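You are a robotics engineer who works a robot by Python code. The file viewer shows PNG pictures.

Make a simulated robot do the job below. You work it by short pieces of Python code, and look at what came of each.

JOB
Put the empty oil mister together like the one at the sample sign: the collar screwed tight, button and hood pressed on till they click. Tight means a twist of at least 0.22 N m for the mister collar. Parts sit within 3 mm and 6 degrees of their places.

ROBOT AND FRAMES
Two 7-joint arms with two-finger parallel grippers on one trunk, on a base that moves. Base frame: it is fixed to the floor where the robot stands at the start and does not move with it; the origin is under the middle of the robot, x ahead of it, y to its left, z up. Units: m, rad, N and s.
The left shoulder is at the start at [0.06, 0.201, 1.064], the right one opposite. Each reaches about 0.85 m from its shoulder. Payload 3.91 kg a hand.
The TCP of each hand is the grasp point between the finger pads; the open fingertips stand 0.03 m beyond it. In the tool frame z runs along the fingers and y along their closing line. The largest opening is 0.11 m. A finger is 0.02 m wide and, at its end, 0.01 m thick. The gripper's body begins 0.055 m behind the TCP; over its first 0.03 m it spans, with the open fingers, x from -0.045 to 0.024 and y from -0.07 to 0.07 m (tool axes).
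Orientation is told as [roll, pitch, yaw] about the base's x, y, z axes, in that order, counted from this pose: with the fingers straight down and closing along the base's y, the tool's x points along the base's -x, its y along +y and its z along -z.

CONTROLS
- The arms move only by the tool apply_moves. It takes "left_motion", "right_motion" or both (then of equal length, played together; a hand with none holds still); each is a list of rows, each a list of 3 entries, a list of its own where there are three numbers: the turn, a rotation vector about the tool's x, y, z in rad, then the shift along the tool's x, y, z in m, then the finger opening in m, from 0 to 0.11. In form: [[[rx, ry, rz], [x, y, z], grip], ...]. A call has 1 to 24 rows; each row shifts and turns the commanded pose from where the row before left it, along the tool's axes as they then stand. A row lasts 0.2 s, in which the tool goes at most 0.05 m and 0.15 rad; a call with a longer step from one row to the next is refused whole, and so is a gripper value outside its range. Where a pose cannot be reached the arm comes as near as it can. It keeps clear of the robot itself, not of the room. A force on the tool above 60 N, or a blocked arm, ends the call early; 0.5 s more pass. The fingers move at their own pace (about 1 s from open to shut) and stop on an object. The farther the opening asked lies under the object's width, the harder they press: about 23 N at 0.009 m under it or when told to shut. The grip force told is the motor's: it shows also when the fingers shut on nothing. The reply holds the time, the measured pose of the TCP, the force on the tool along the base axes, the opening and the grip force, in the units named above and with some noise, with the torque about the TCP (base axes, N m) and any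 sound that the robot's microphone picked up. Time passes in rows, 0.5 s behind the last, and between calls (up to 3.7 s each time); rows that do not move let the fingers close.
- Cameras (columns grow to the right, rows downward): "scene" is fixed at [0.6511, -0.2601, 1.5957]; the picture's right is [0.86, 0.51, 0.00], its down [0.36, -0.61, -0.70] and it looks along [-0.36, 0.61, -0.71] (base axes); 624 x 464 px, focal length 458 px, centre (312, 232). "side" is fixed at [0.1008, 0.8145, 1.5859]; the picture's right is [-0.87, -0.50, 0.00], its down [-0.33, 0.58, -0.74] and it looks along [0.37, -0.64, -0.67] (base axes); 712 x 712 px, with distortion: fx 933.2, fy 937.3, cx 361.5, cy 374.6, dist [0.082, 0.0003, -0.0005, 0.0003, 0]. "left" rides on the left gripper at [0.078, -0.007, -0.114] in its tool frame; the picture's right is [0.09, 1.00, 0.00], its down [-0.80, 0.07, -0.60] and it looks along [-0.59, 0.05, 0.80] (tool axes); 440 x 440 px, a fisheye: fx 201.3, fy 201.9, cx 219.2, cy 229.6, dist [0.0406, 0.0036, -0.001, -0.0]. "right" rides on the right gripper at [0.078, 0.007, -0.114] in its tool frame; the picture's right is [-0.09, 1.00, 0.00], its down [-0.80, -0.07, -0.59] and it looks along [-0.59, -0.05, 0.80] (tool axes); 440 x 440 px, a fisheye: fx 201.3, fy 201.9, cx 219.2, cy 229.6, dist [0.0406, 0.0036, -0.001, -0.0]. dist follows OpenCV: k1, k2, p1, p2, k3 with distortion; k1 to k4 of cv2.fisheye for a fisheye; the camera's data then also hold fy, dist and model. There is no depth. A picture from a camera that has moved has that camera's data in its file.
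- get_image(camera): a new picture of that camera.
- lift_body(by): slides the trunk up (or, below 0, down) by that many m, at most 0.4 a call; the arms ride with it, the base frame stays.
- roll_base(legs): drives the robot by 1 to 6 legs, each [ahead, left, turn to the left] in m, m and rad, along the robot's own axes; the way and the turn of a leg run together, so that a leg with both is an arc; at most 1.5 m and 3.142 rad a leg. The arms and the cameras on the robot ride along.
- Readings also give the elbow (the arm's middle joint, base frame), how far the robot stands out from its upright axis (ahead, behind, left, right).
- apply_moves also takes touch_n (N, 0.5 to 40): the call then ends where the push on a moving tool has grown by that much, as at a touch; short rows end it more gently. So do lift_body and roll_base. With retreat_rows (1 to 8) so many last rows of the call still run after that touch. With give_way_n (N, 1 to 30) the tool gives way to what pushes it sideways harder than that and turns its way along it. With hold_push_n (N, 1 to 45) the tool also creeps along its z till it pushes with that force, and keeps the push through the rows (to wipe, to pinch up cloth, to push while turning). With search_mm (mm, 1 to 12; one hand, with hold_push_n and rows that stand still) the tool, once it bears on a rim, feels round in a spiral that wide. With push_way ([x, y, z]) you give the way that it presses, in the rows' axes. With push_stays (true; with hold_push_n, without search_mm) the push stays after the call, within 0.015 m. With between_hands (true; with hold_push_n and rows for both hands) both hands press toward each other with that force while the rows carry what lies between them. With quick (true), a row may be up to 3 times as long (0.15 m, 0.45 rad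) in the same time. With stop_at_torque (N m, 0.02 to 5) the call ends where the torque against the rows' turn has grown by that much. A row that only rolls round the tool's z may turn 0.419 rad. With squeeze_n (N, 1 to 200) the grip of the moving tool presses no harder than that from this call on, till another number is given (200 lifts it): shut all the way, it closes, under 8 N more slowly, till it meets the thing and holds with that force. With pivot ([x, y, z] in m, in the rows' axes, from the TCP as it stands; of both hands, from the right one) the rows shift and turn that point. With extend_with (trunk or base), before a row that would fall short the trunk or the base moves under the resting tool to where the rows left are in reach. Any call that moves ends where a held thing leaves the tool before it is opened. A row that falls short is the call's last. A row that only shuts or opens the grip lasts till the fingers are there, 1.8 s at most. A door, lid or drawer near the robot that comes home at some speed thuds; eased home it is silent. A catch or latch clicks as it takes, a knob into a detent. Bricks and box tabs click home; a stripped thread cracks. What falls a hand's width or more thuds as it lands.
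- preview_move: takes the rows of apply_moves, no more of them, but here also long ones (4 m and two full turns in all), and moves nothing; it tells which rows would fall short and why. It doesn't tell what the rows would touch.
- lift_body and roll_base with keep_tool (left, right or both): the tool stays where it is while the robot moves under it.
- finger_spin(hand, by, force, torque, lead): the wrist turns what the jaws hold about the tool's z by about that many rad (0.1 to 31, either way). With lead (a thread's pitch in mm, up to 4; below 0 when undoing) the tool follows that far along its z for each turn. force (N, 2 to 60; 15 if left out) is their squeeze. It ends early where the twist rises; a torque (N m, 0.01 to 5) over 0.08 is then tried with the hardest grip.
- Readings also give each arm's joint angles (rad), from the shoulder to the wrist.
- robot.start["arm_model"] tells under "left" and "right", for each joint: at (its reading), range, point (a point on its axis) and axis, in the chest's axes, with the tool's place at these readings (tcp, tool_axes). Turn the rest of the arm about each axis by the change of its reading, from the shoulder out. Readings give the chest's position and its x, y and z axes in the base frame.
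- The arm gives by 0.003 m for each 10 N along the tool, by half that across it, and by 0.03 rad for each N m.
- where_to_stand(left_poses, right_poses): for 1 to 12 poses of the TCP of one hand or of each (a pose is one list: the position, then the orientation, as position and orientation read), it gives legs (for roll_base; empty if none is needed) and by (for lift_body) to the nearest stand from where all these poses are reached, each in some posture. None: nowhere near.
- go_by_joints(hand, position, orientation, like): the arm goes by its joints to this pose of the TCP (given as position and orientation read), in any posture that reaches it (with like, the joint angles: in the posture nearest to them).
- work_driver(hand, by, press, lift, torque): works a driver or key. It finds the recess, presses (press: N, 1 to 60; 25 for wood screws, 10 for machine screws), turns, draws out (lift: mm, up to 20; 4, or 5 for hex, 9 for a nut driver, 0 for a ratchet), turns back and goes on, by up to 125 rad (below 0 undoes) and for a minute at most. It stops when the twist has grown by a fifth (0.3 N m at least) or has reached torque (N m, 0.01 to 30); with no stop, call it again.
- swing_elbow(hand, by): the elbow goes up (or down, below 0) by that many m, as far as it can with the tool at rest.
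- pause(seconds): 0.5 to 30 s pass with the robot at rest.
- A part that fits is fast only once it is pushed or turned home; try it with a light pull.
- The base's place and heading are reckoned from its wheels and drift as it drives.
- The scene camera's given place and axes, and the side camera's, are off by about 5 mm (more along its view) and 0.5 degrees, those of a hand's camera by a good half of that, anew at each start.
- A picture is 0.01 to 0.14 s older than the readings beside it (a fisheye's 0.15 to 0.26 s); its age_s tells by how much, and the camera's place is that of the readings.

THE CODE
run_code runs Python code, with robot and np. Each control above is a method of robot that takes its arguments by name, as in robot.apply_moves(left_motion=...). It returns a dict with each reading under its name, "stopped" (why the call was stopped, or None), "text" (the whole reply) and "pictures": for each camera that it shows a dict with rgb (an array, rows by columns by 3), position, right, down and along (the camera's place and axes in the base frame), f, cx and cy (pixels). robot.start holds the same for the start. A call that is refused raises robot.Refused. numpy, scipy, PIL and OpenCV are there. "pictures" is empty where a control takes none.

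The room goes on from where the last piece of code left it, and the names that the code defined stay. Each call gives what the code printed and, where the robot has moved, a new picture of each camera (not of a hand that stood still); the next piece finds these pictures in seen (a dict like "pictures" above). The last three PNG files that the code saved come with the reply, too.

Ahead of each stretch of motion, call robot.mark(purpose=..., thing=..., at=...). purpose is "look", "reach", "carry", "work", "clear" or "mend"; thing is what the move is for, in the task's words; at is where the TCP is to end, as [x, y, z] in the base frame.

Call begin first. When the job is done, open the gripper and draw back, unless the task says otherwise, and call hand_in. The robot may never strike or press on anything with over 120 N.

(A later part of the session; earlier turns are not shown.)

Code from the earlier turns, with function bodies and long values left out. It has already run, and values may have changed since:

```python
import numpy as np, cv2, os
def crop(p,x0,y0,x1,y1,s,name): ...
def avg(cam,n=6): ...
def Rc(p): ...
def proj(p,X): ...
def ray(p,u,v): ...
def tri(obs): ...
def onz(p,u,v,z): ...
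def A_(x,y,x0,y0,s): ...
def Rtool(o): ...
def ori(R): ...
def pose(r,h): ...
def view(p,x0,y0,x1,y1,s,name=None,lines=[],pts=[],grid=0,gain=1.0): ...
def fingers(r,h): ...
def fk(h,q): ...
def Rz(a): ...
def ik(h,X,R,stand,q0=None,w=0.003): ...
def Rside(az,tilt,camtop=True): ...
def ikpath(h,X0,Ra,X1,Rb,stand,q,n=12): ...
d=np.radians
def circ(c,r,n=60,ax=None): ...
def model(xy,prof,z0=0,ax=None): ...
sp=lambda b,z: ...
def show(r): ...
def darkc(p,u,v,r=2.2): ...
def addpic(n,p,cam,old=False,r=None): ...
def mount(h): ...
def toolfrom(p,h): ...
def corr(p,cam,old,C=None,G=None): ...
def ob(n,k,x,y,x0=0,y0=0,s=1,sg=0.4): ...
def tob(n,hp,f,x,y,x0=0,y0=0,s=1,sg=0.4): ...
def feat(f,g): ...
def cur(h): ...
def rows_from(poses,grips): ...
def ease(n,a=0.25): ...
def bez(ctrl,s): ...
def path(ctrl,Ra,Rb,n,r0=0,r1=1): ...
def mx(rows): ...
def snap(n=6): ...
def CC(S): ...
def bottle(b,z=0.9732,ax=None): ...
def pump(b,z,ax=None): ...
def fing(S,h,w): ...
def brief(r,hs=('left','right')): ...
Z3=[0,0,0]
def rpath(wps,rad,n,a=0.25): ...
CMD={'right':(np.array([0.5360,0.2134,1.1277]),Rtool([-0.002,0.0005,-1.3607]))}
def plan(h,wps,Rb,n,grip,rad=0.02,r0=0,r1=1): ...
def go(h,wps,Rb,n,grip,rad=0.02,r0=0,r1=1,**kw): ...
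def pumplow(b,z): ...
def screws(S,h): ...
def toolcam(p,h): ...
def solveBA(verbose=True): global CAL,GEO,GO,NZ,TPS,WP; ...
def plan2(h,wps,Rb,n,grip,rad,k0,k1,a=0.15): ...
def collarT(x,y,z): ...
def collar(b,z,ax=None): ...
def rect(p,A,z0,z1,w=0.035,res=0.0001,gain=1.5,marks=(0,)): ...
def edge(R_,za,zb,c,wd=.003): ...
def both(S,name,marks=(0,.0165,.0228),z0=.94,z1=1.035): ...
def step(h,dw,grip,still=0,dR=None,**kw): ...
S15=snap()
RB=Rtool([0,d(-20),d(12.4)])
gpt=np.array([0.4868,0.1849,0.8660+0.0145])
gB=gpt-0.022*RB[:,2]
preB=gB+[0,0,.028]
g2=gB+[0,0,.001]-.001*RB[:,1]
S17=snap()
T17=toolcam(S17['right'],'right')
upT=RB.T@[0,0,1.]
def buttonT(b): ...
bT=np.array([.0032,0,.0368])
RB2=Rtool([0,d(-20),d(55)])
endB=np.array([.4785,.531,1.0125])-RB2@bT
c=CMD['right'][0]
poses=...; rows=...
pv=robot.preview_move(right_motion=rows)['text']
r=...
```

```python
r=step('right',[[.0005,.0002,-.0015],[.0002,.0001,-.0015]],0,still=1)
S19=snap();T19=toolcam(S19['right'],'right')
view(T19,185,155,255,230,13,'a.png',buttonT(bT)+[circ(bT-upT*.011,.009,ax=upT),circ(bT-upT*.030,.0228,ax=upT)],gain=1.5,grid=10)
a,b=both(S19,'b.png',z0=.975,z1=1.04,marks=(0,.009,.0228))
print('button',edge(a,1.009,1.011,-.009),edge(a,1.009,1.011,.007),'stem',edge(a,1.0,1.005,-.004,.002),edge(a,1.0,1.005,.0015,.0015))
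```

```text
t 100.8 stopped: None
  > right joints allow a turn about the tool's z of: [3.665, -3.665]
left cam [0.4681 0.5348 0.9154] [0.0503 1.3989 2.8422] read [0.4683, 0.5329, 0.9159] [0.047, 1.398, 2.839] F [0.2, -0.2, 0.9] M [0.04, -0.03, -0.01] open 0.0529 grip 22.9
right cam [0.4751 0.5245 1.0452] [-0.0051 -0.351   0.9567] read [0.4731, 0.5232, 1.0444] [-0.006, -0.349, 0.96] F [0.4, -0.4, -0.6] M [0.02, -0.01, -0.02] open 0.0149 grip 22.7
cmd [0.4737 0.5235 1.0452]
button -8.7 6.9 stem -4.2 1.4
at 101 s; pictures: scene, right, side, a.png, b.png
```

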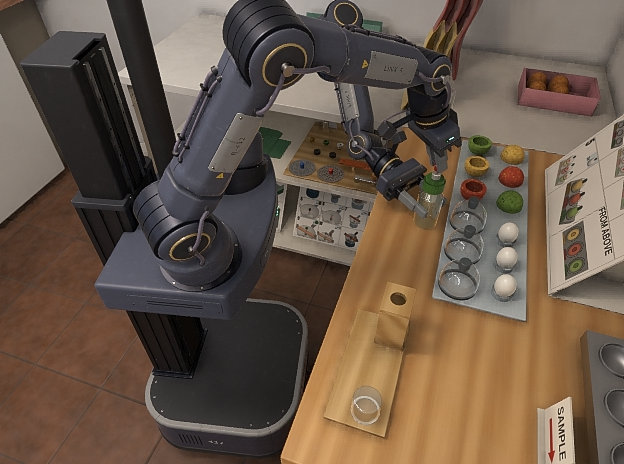

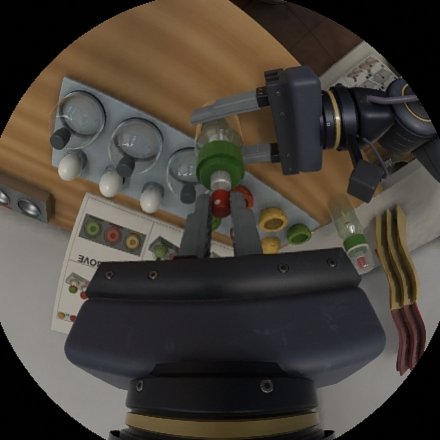

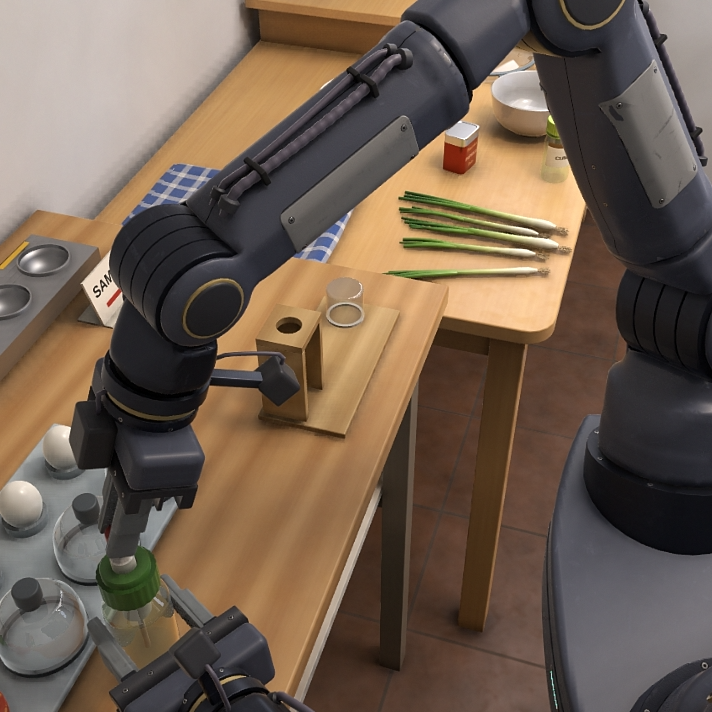

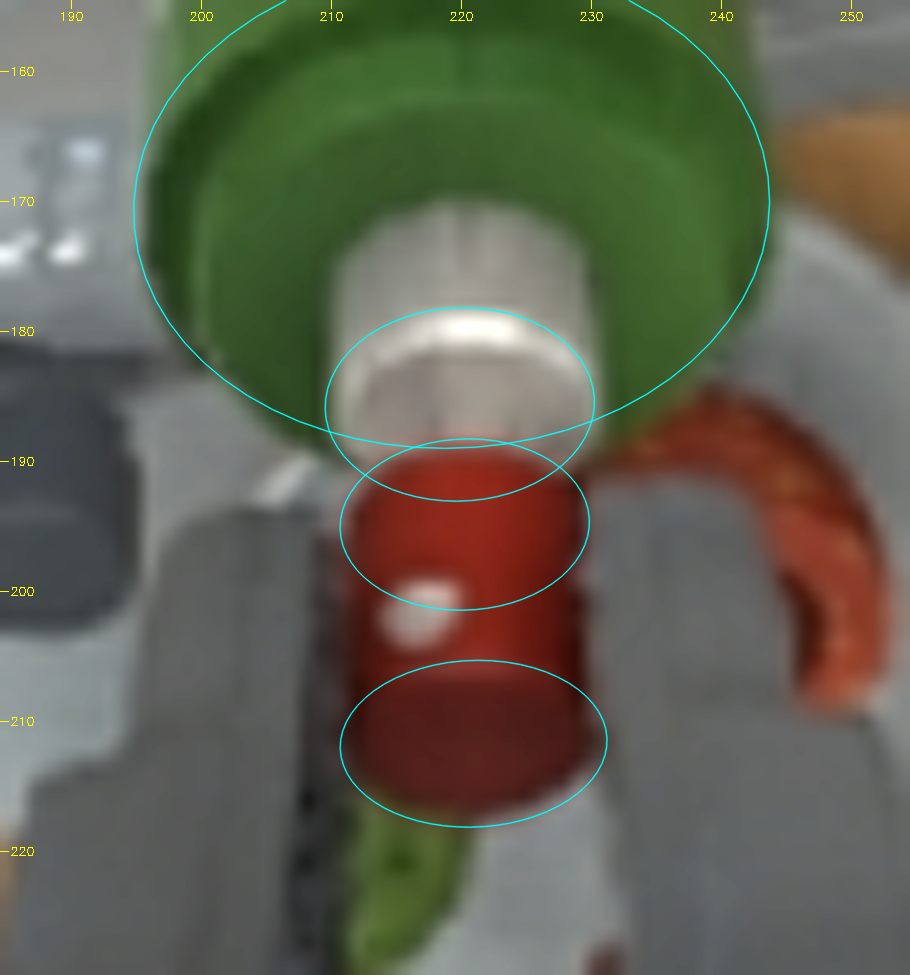

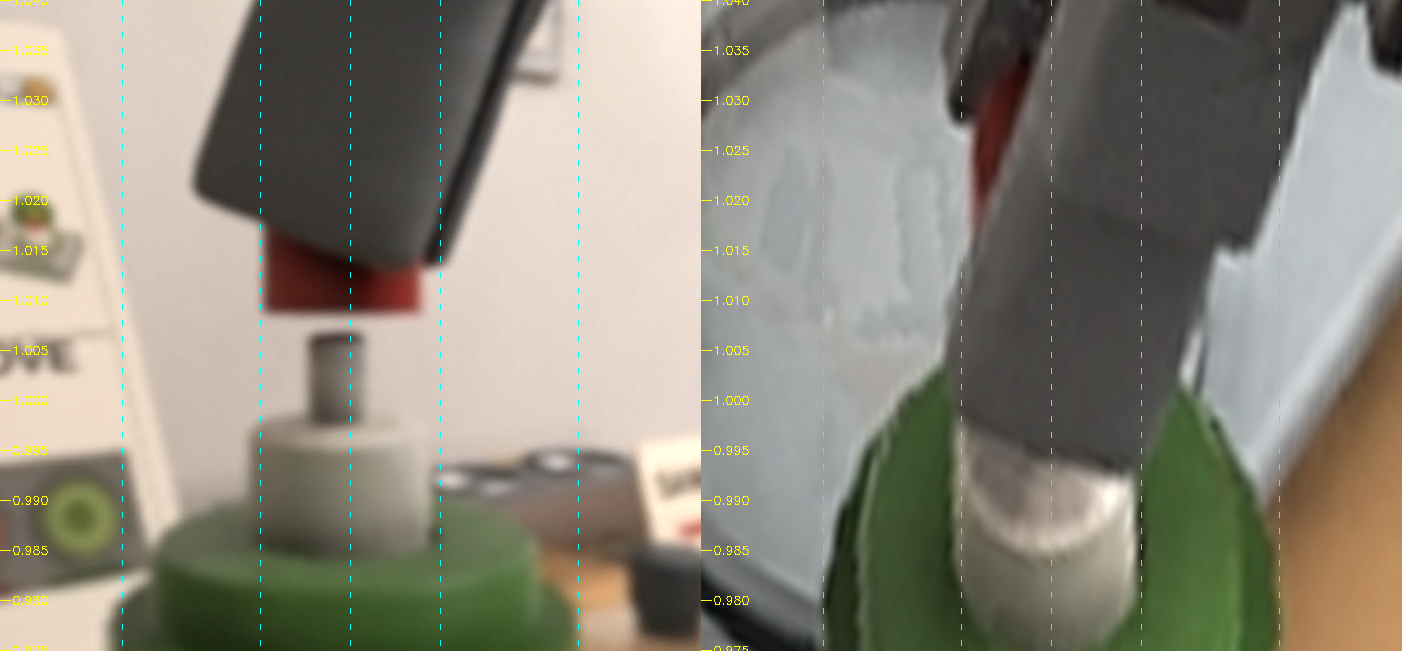

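```python
robot.mark(purpose='work',thing='mister button',at=(CMD['right'][0]-[0,0,.0115]).tolist())
c0=CMD['right'][0].copy()
r=step('right',[[-.0001,.0005,-.001]]+[[0,0,-.002]]*6,0,touch_n=6)
S20=snap();a,b=both(S20,'b.png',z0=.975,z1=1.04,marks=(0,.009,.0228))
```

```text
t 102.5 stopped: None
  > right joints allow a turn about the tool's z of: [3.665, -3.665]
  > heard: snap
left cam [0.4681 0.5348 0.9155] [0.0559 1.3991 2.8478] read [0.4684, 0.533, 0.9159] [0.054, 1.4, 2.843] F [0.5, 0.5, -0.2] M [0.04, -0.03, 0.03] open 0.0529 grip 23.1
right cam [0.4735 0.5238 1.0334] [-0.0076 -0.3486  0.9593] read [0.4733, 0.5252, 1.0341] [-0.006, -0.349, 0.96] F [-0.5, -2.1, 5.1] M [-0.07, -0.01, 0.02] open 0.0149 grip 23.1
cmd [0.4736 0.524  1.0322]
at 103 s; pictures: scene, right, side, b.png
```

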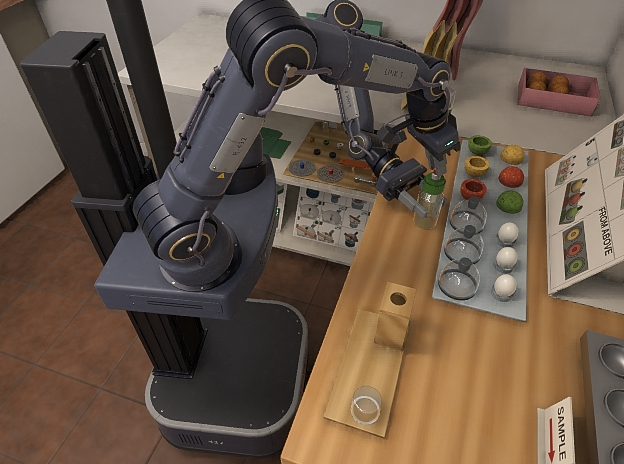

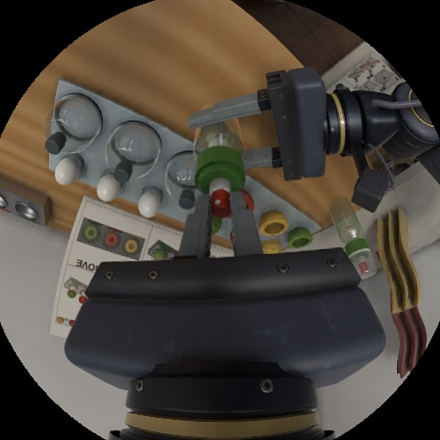

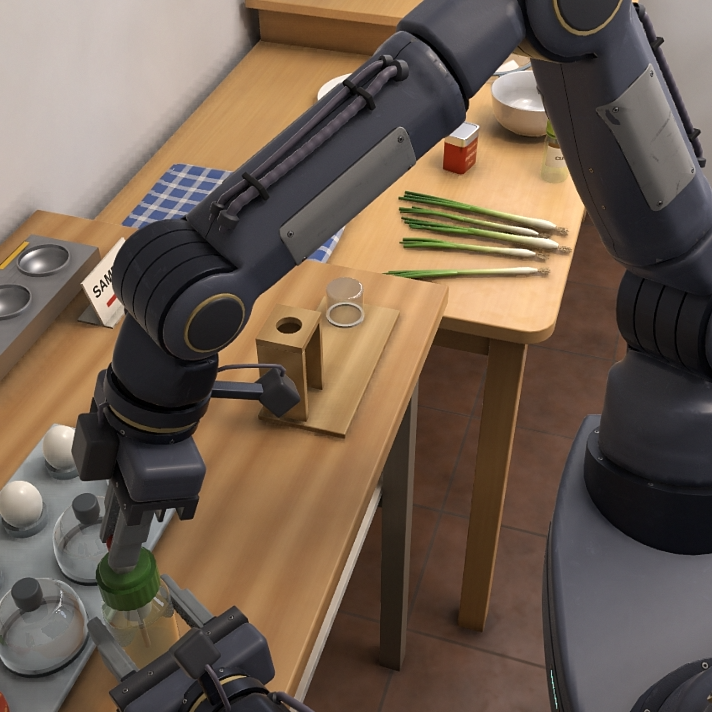

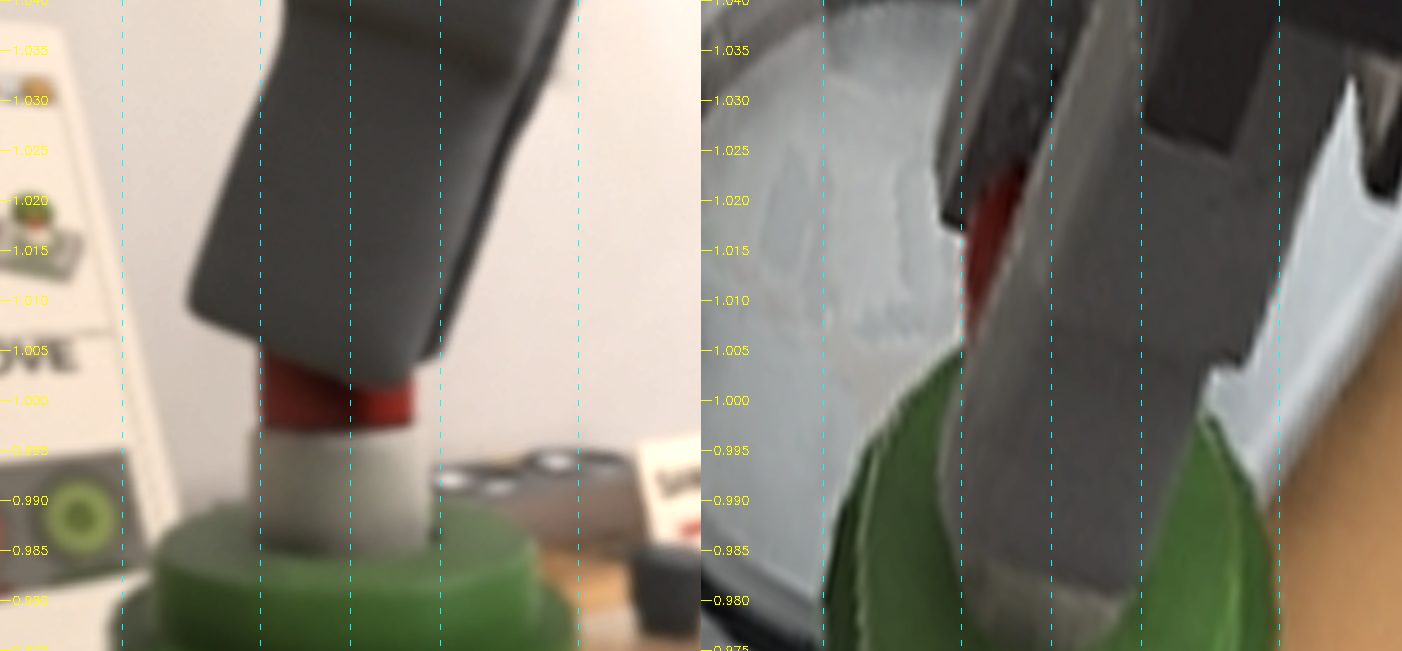

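```python
r=step('right',[[0,0,.001],[0,0,.0007]],0,still=3)
fz=r['right_force'][2]
if fz>-1.2:
    r=step('right',[[0,0,min(.001,(fz+2.0)*.00028)]],0,still=3)
S21=snap();a,b=both(S21,'b.png',z0=.975,z1=1.04,marks=(0,.009,.0228))
```

```text
t 103.6 stopped: None
  > right joints allow a turn about the tool's z of: [3.665, -3.665]
left cam [0.4682 0.5347 0.9155] [0.0454 1.3983 2.8373] read [0.4684, 0.5329, 0.9158] [0.043, 1.399, 2.831] F [0.2, 0.0, 0.4] M [0.07, 0.02, -0.01] open 0.0529 grip 22.5
right cam [0.4737 0.5235 1.0334] [-0.0064 -0.3492  0.9592] read [0.4734, 0.5249, 1.034] [-0.005, -0.351, 0.957] F [-1.1, -0.2, 3.8] M [0.0, 0.04, 0.0] open 0.0149 grip 23.5
cmd [0.4736 0.524  1.0339]
t 104.5 stopped: None
  > right joints allow a turn about the tool's z of: [3.665, -3.665]
left cam [0.468  0.5348 0.9155] [0.0513 1.4002 2.8432] read [0.4683, 0.533, 0.9158] [0.05, 1.399, 2.838] F [-0.4, 0.9, 0.1] M [0.02, -0.04, -0.01] open 0.0529 grip 22.8
right cam [0.4734 0.5238 1.0334] [-0.0081 -0.3467  0.9594] read [0.4732, 0.5253, 1.0341] [-0.008, -0.349, 0.958] F [-0.3, -0.1, 2.1] M [-0.08, 0.0, 0.03] open 0.0149 grip 22.8
cmd [0.4736 0.524  1.0349]
at 105 s; pictures: scene, side, b.png
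```

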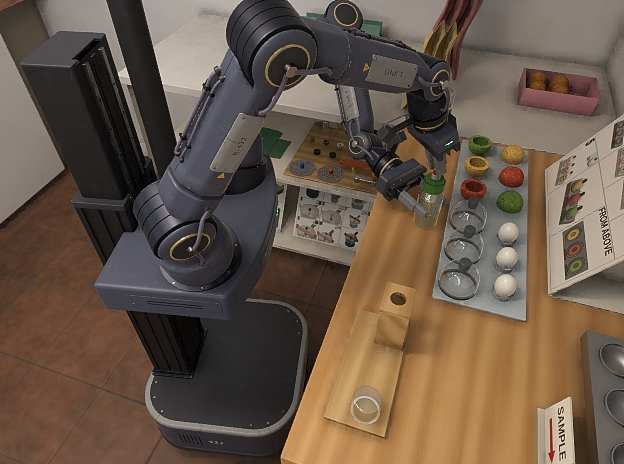

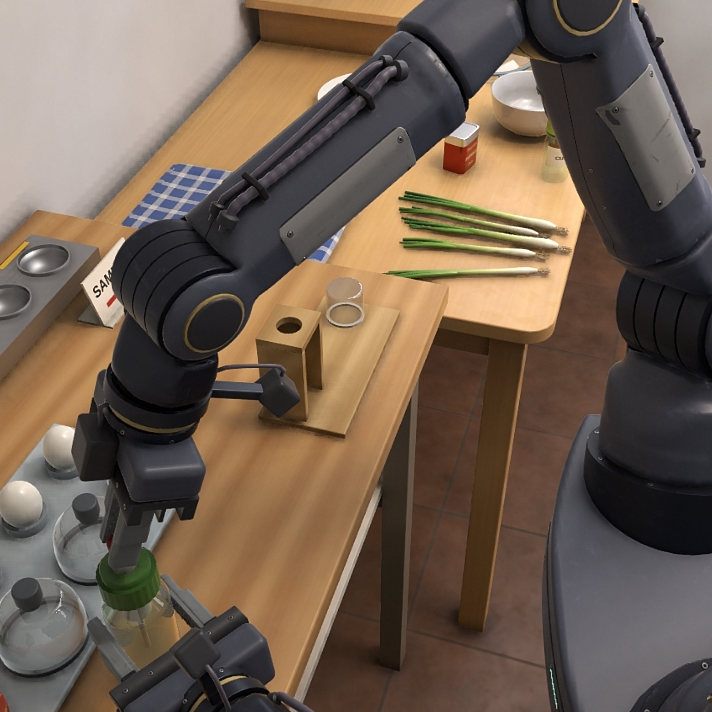

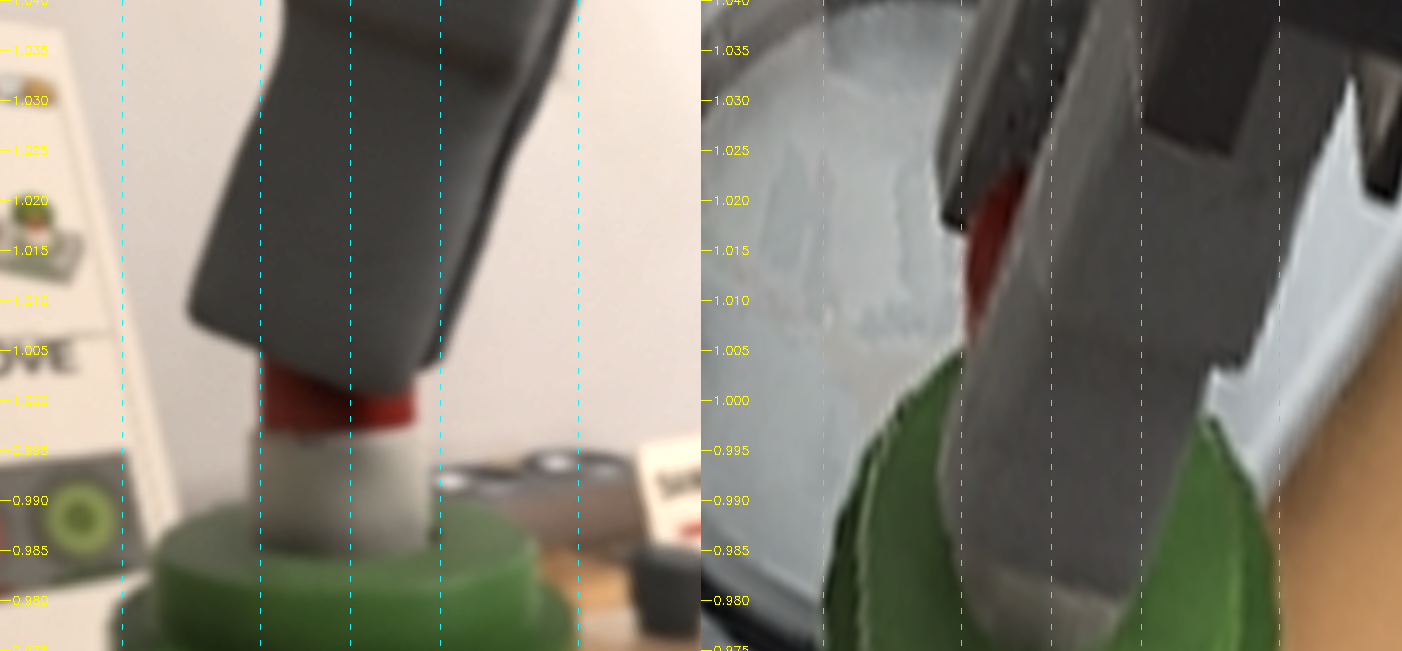

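```python
r=step('right',[[0,0,.001],[0,0,.001]],0,still=3)
S21=snap();a,b=both(S21,'b.png',z0=.975,z1=1.04,marks=(0,.009,.0228))
```

```text
t 105.6 stopped: None
  > right joints allow a turn about the tool's z of: [3.665, -3.665]
left cam [0.4686 0.5343 0.9156] [0.056  1.4018 2.8459] read [0.4682, 0.5336, 0.9166] [0.045, 1.4, 2.836] F [-0.7, -0.1, 0.7] M [0.04, -0.12, 0.0] open 0.0529 grip 22.7
right cam [0.4737 0.5251 1.035 ] [-0.0083 -0.3477  0.9568] read [0.4728, 0.5254, 1.0346] [-0.01, -0.349, 0.958] F [0.8, 0.0, -3.1] M [-0.04, -0.01, -0.01] open 0.0149 grip 22.9
cmd [0.4736 0.524  1.0369]
at 106 s; pictures: scene, side, b.png
```

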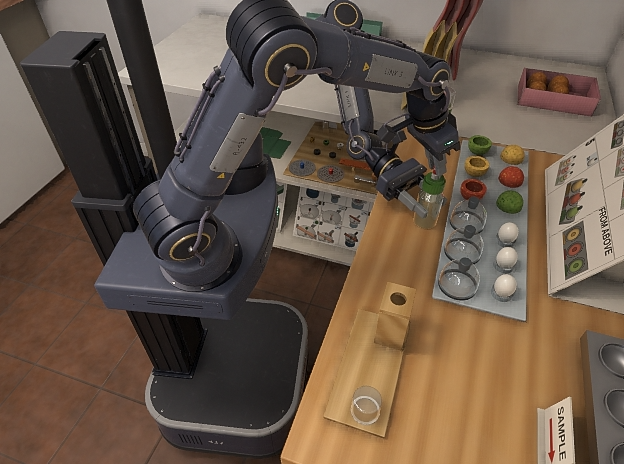

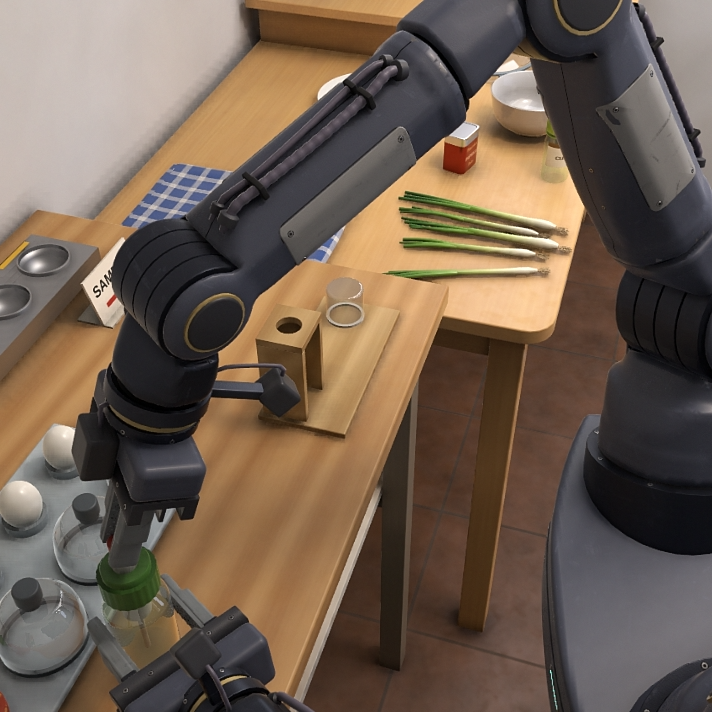

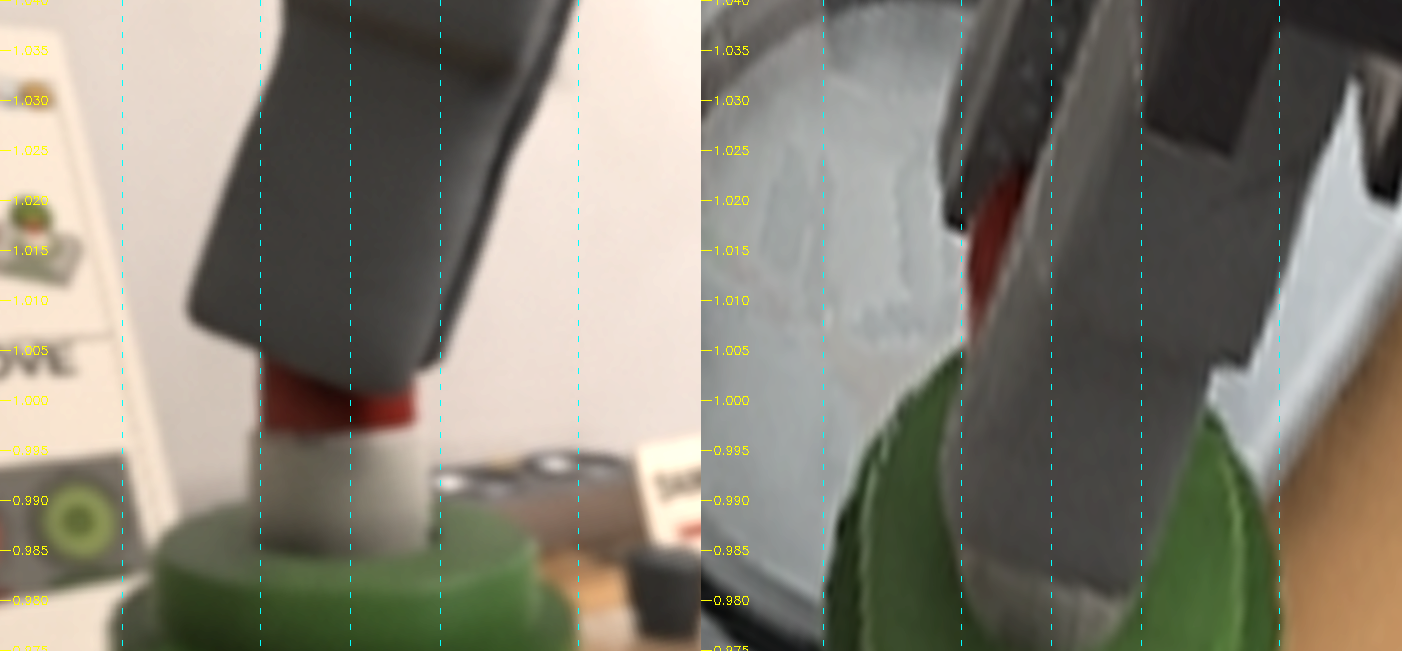

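```python
robot.mark(purpose='clear',thing='mister button',at=CMD['right'][0].tolist())
r=robot.apply_moves(right_motion=[[Z3,Z3,0.03]])
RH=Rtool([0.004,0,d(55)]);gH=np.array([.5617,.0605,.911]);preH=gH+[0,0,.04];c=CMD['right'][0]
poses,rows=plan2('right',[[c[0],c[1],1.09],[preH[0],preH[1],1.04],preH],RH,20,np.r_[np.linspace(.034,.066,9),[.066]*11],[(.03,.04),(.05,.05)],3,16,a=.25)
print(mx(rows));pv=robot.preview_move(right_motion=rows)['text'];print(pv)
if 'every row' in pv:
    robot.mark(purpose='reach',thing='mister hood',at=preH.tolist())
    r=robot.apply_moves(right_motion=rows+[[Z3,Z3,.066]]*2);CMD['right']=poses[-1];brief(r);print(CMD['right'][0],ori(RH))
    S22=snap();C22=CC(S22);T22=toolcam(S22['right'],'right')
    def hood(b,z,ax=None): return model(b,[(0.0025,.023),(.0025,.0195),(.0417,.0215)],z,ax)
    view(C22['right'],175,140,270,235,9,'a.png',hood(WP['hoodb'],.866),gain=1.3,grid=10)
    view(C22['side'],290,190,420,350,6,'b.png',fing(S22,'right',.066)+hood(WP['hoodb'],.866),pts=screws(S22,'right'),gain=1.2)
    a,b=both(S22,'c.png',z0=.94,z1=1.035,marks=(0,.009,.0228))
```

```text
(np.float64(0.02892384290794771), np.float64(0.035690574714291))
every row is in reach
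t 111.6 stopped: None
  > right joints allow a turn about the tool's z of: [4.887, -2.269]
left cam [0.469  0.5327 0.9162] [0.051  1.398  2.8422] read [0.4686, 0.5326, 0.9156] [0.046, 1.397, 2.837] F [-0.4, 0.3, 0.9] M [0.02, -0.03, -0.02] open 0.0529 grip 22.4
right cam [0.5611 0.0615 0.9508] [-0.0008 -0.0036  0.9531] read [0.5599, 0.0592, 0.9502] [-0.001, -0.004, 0.954] F [-0.8, 0.0, -0.2] M [0.02, 0.03, -0.01] open 0.0661 grip 0.1
[0.5617 0.0605 0.951 ] [0.004  0.     0.9599]
at 112 s; pictures: scene, right, side, a.png, b.png, c.png
```

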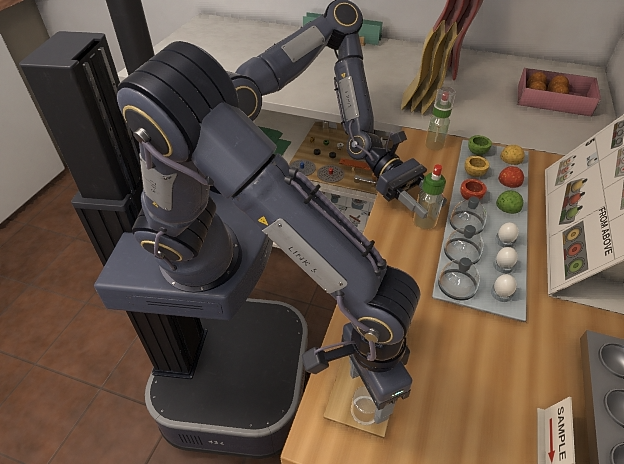

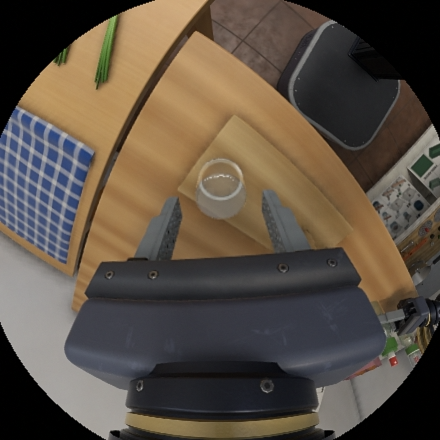

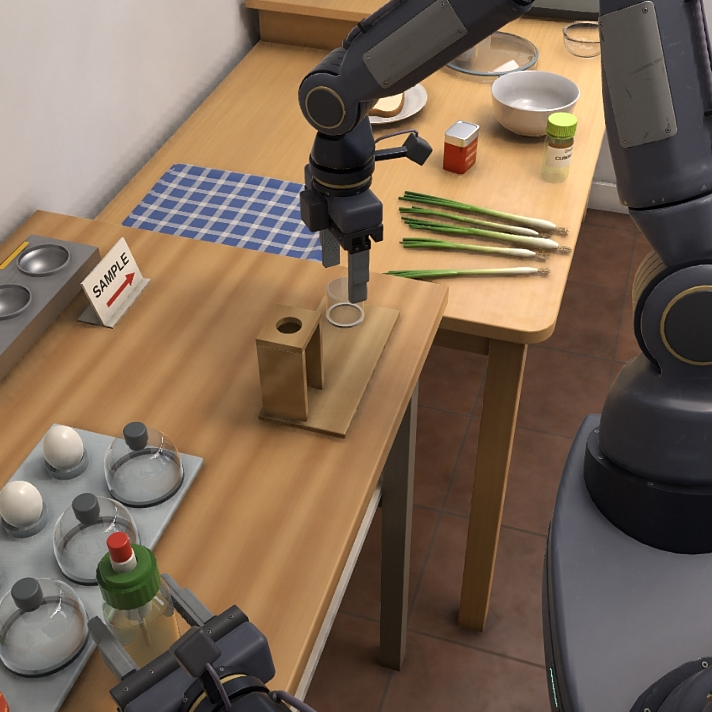

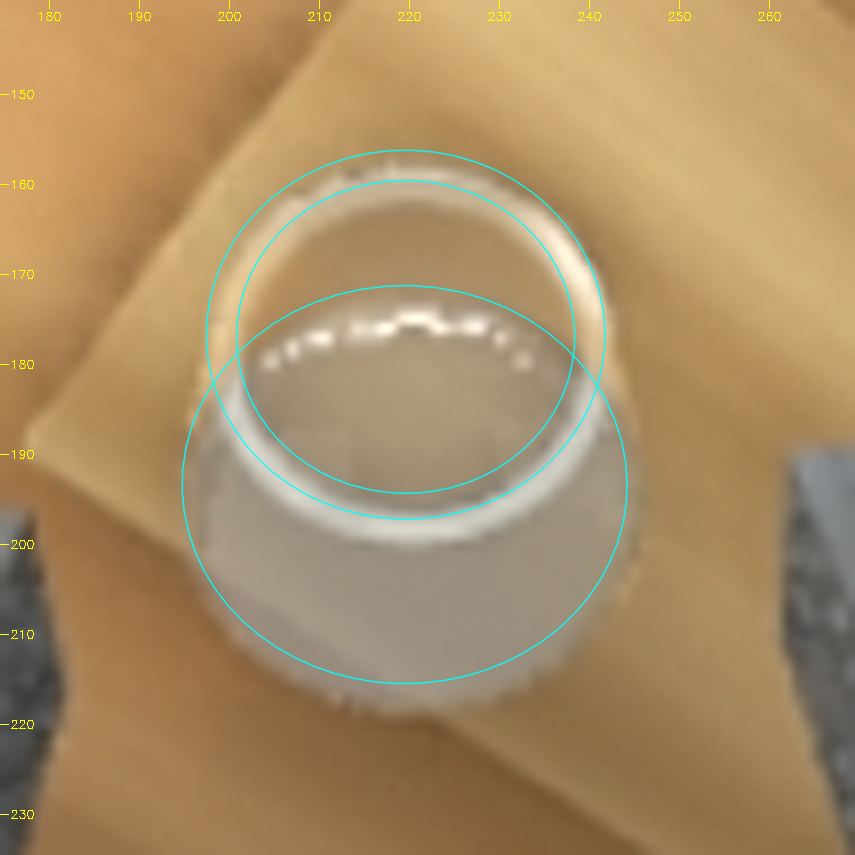

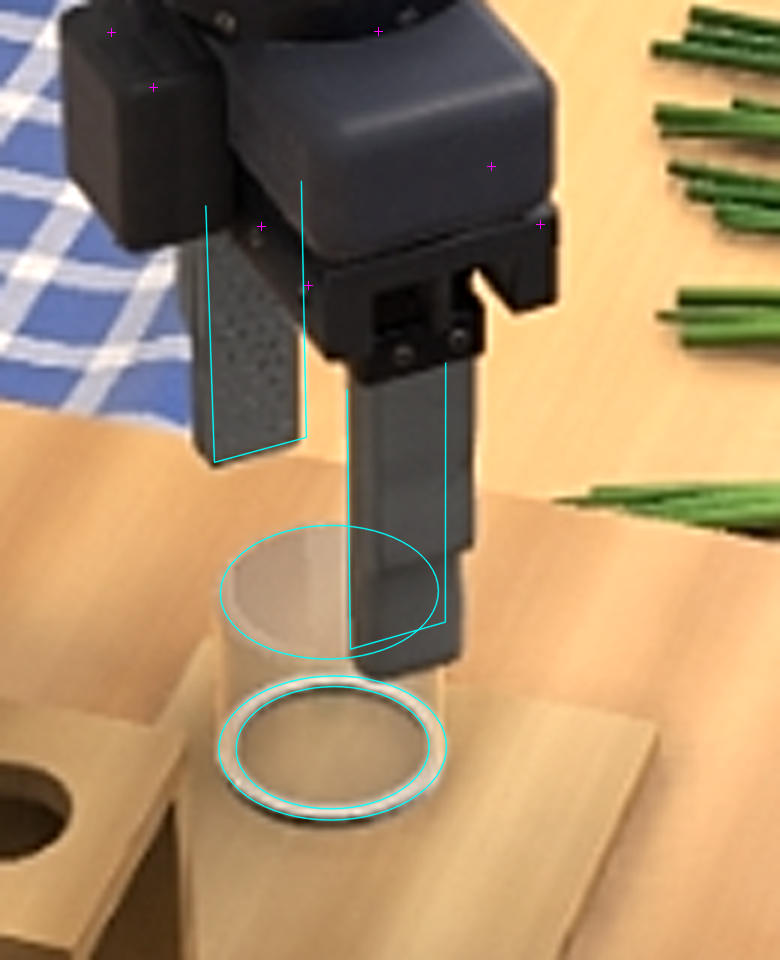

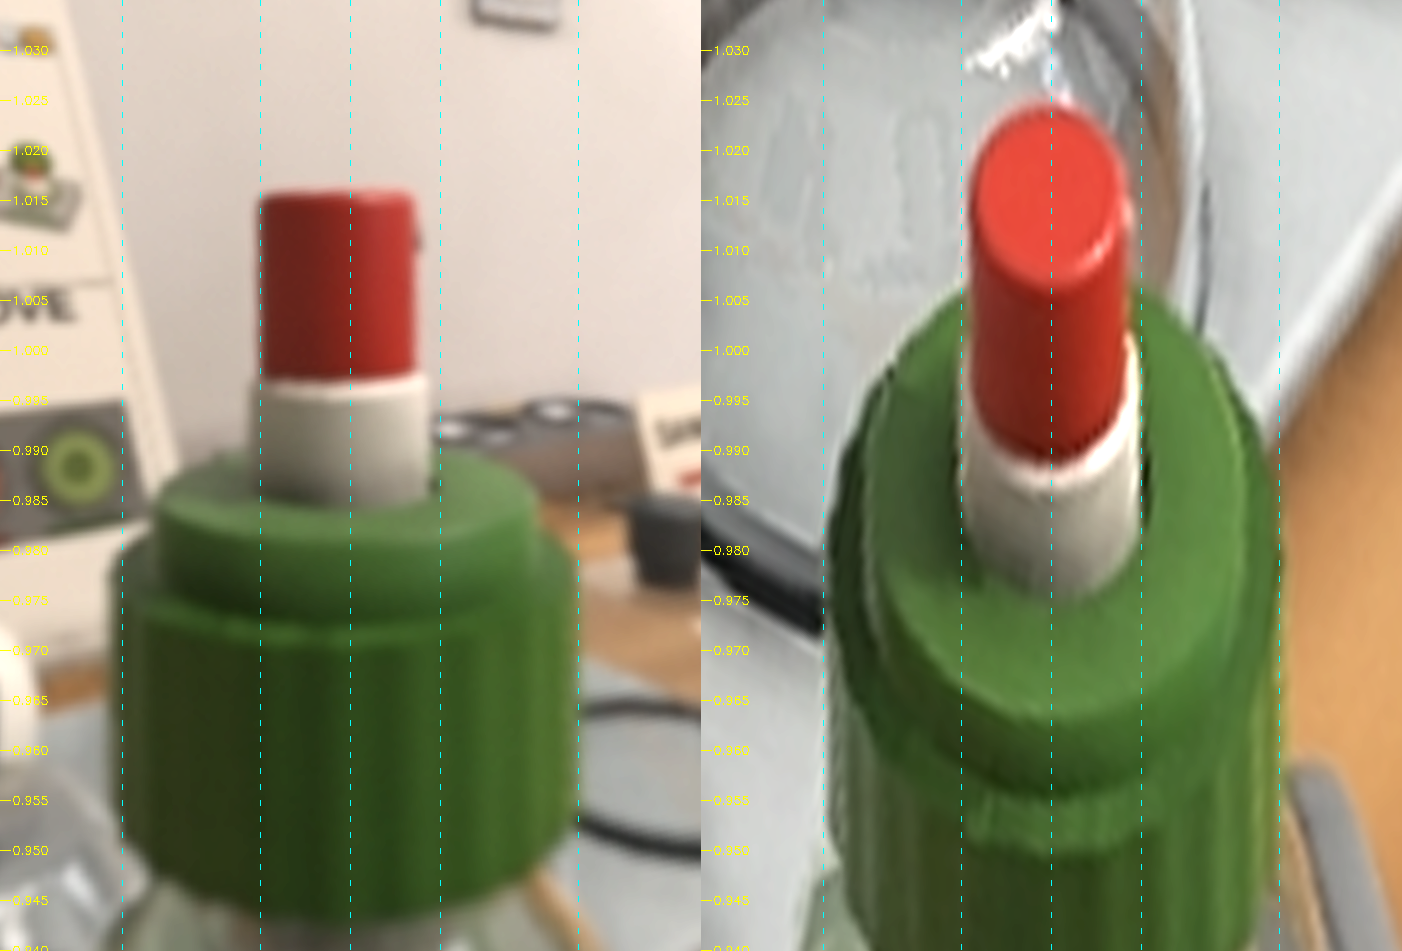

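```python
hT=onz(T22,220.3,179.3,.082);print(hT)
g3=gH+RH@np.array([hT[0],hT[1],0])*0.8
robot.mark(purpose='reach',thing='mister hood',at=g3.tolist())
poses,rows=plan('right',[g3],RH,5,[.066,.066,.063,.06,.056])
r=robot.apply_moves(right_motion=rows+[[Z3,Z3,0.0]]);CMD['right']=poses[-1];brief(r,['right'])
if 0.038<r['right_opening']<0.048:
    c=CMD['right'][0];endH=np.array([.4788,.5314,1.037])
    poses,rows=plan2('right',[[c[0],c[1],1.065],[endH[0],endH[1],1.11],endH],RH,21,0,[(.05,.05),(.06,.03)],3,16,a=.25)
    pv=robot.preview_move(right_motion=rows)['text'];print(mx(rows),pv)
    if 'every row' in pv:
        robot.mark(purpose='carry',thing='mister hood',at=endH.tolist())
        r=robot.apply_moves(right_motion=rows+[[Z3,Z3,0]]*3);CMD['right']=poses[-1];brief(r)
        S23=snap();T23=toolcam(S23['right'],'right')
        view(T23,175,145,270,250,9,'a.png',[circ([0,0,.0425],.023),circ([0,0,.058],.0228)],gain=1.4,grid=10)
        a,b=both(S23,'b.png',z0=.94,z1=1.04,marks=(0,.0228))
```

```text
[-0.0012 -0.0003  0.082 ]
t 114.2 stopped: None
  > right joints allow a turn about the tool's z of: [4.887, -2.443]
right cam [0.5629 0.0614 0.9102] [0.0051 0.0022 0.9532] read [0.5619, 0.0619, 0.9111] [0.005, 0.0, 0.956] F [-1.0, -1.1, 0.0] M [0.0, -0.01, 0.04] open 0.0439 grip 23.4
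(np.float64(1.6058037904191151e-16), np.float64(0.03901161589132815)) every row is in reach
t 119.8 stopped: None
  > right joints allow a turn about the tool's z of: [3.316, -3.491]
left cam [0.4712 0.5354 0.9166] [0.058  1.3978 2.8473] read [0.4678, 0.5347, 0.9167] [0.048, 1.4, 2.838] F [0.6, 0.9, 0.1] M [0.03, 0.0, -0.01] open 0.0529 grip 23.1
right cam [0.4771 0.5323 1.0358] [0.0038 0.0022 0.9554] read [0.4758, 0.5299, 1.0357] [0.004, 0.0, 0.956] F [0.8, -0.2, -0.4] M [-0.05, -0.03, 0.0] open 0.0439 grip 23.1
at 120 s; pictures: scene, right, side, a.png, b.png
```

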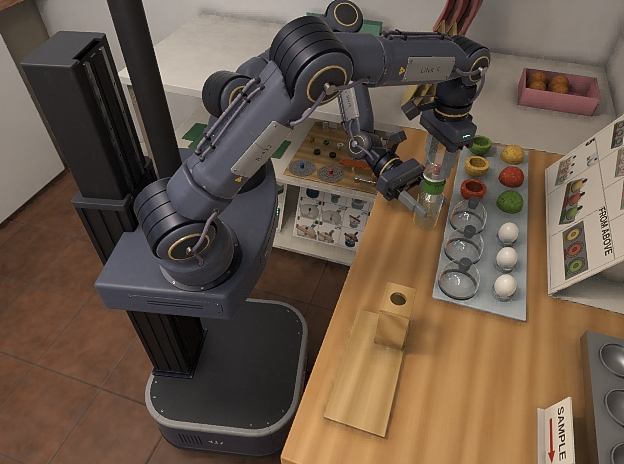

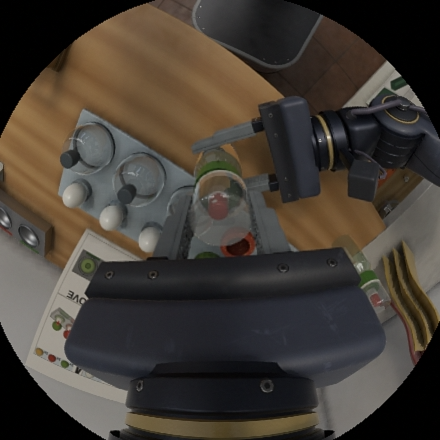

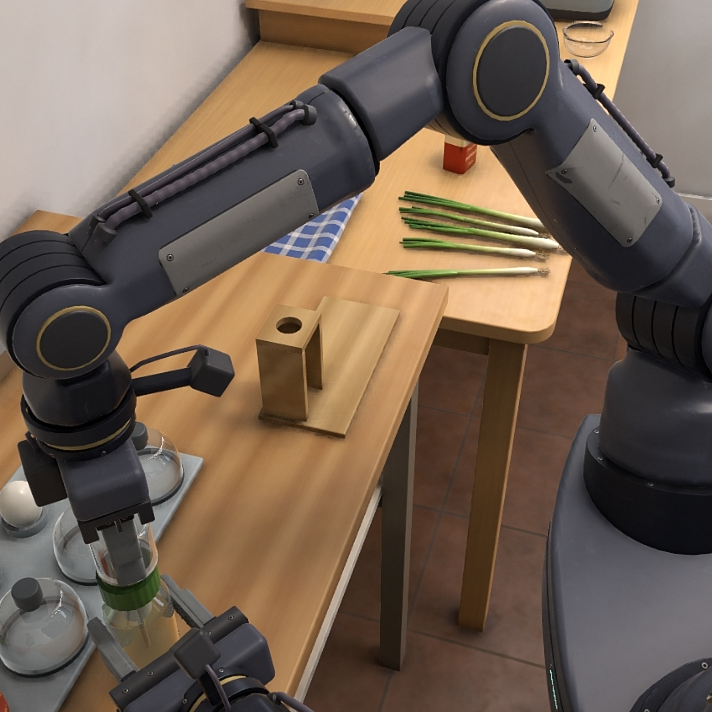

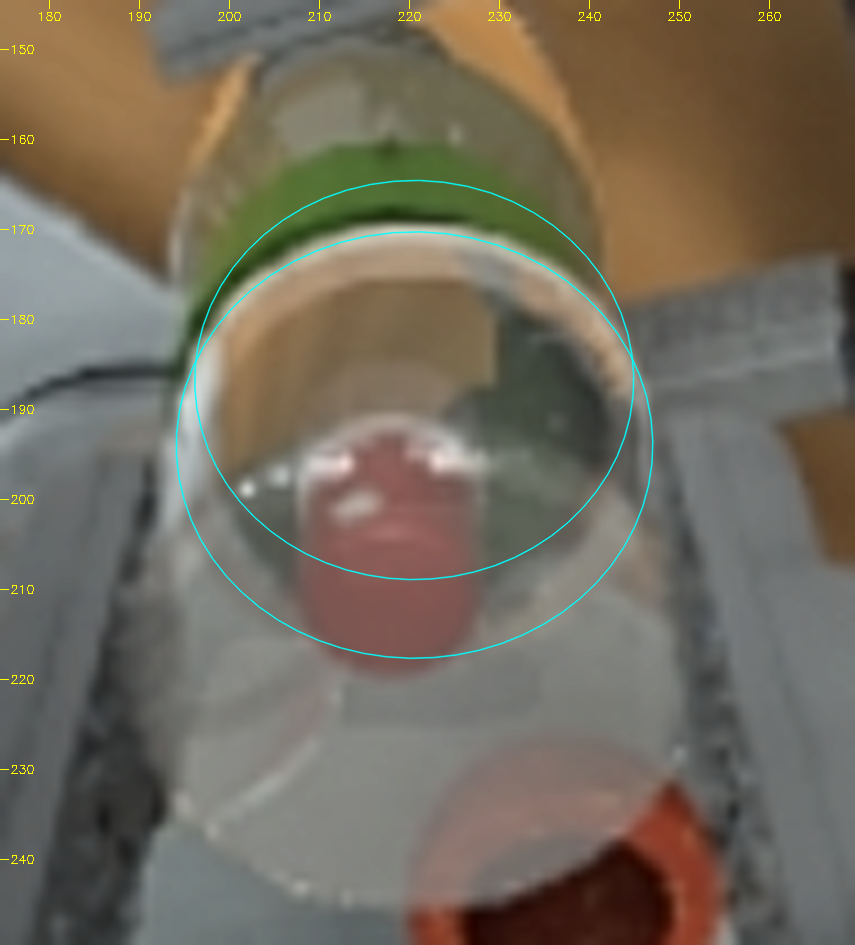

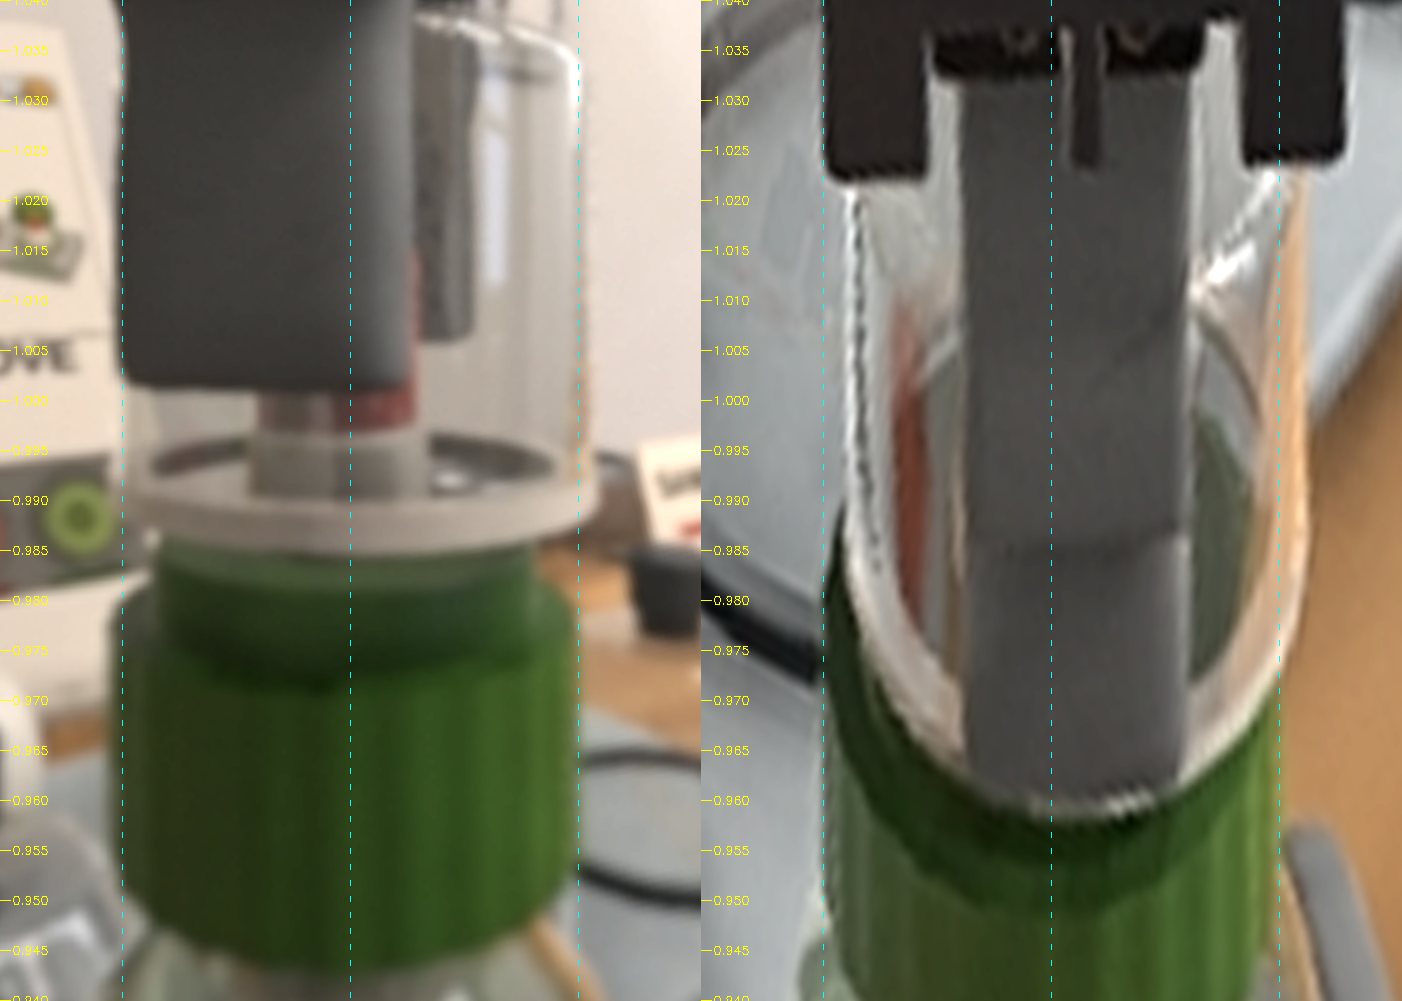

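```python
r=step('right',[[.0012,.0003,-.0008],[.0008,.0002,-.0008]],0,still=2)
S24=snap();T24=toolcam(S24['right'],'right')
view(T24,175,145,270,250,9,'a.png',[circ([0,0,.0425],.023),circ([0,0,.018],.008)],gain=1.4,grid=10)
a,b=both(S24,'b.png',z0=.94,z1=1.02,marks=(0,.0228))
print('left ring',edge(a,.989,.991,-.024),edge(a,.989,.991,.023),'collar',edge(a,.96,.975,-.024),edge(a,.96,.975,.023),'side ring',edge(b,.987,.992,-.023),edge(b,.987,.992,.023),'collar',edge(b,.958,.965,-.023),edge(b,.958,.965,.023))
```

```text
t 120.6 stopped: None
  > right joints allow a turn about the tool's z of: [3.316, -3.491]
left cam [0.4712 0.5354 0.9166] [0.0588 1.3977 2.8481] read [0.4678, 0.5347, 0.9168] [0.05, 1.4, 2.838] F [-0.2, 0.0, 0.1] M [0.04, -0.03, -0.03] open 0.0529 grip 22.5
right cam [0.4807 0.5318 1.0336] [ 0.0031 -0.      0.9529] read [0.4798, 0.5313, 1.0331] [0.004, 0.001, 0.956] F [-0.3, 0.2, -0.4] M [0.0, 0.01, 0.0] open 0.0439 grip 22.9
cmd [0.4808 0.5319 1.0354]
left ring -25.3 22.6 collar -24.0 22.8 side ring -22.0 22.4 collar -22.9 22.1
at 121 s; pictures: scene, right, side, a.png, b.png
```

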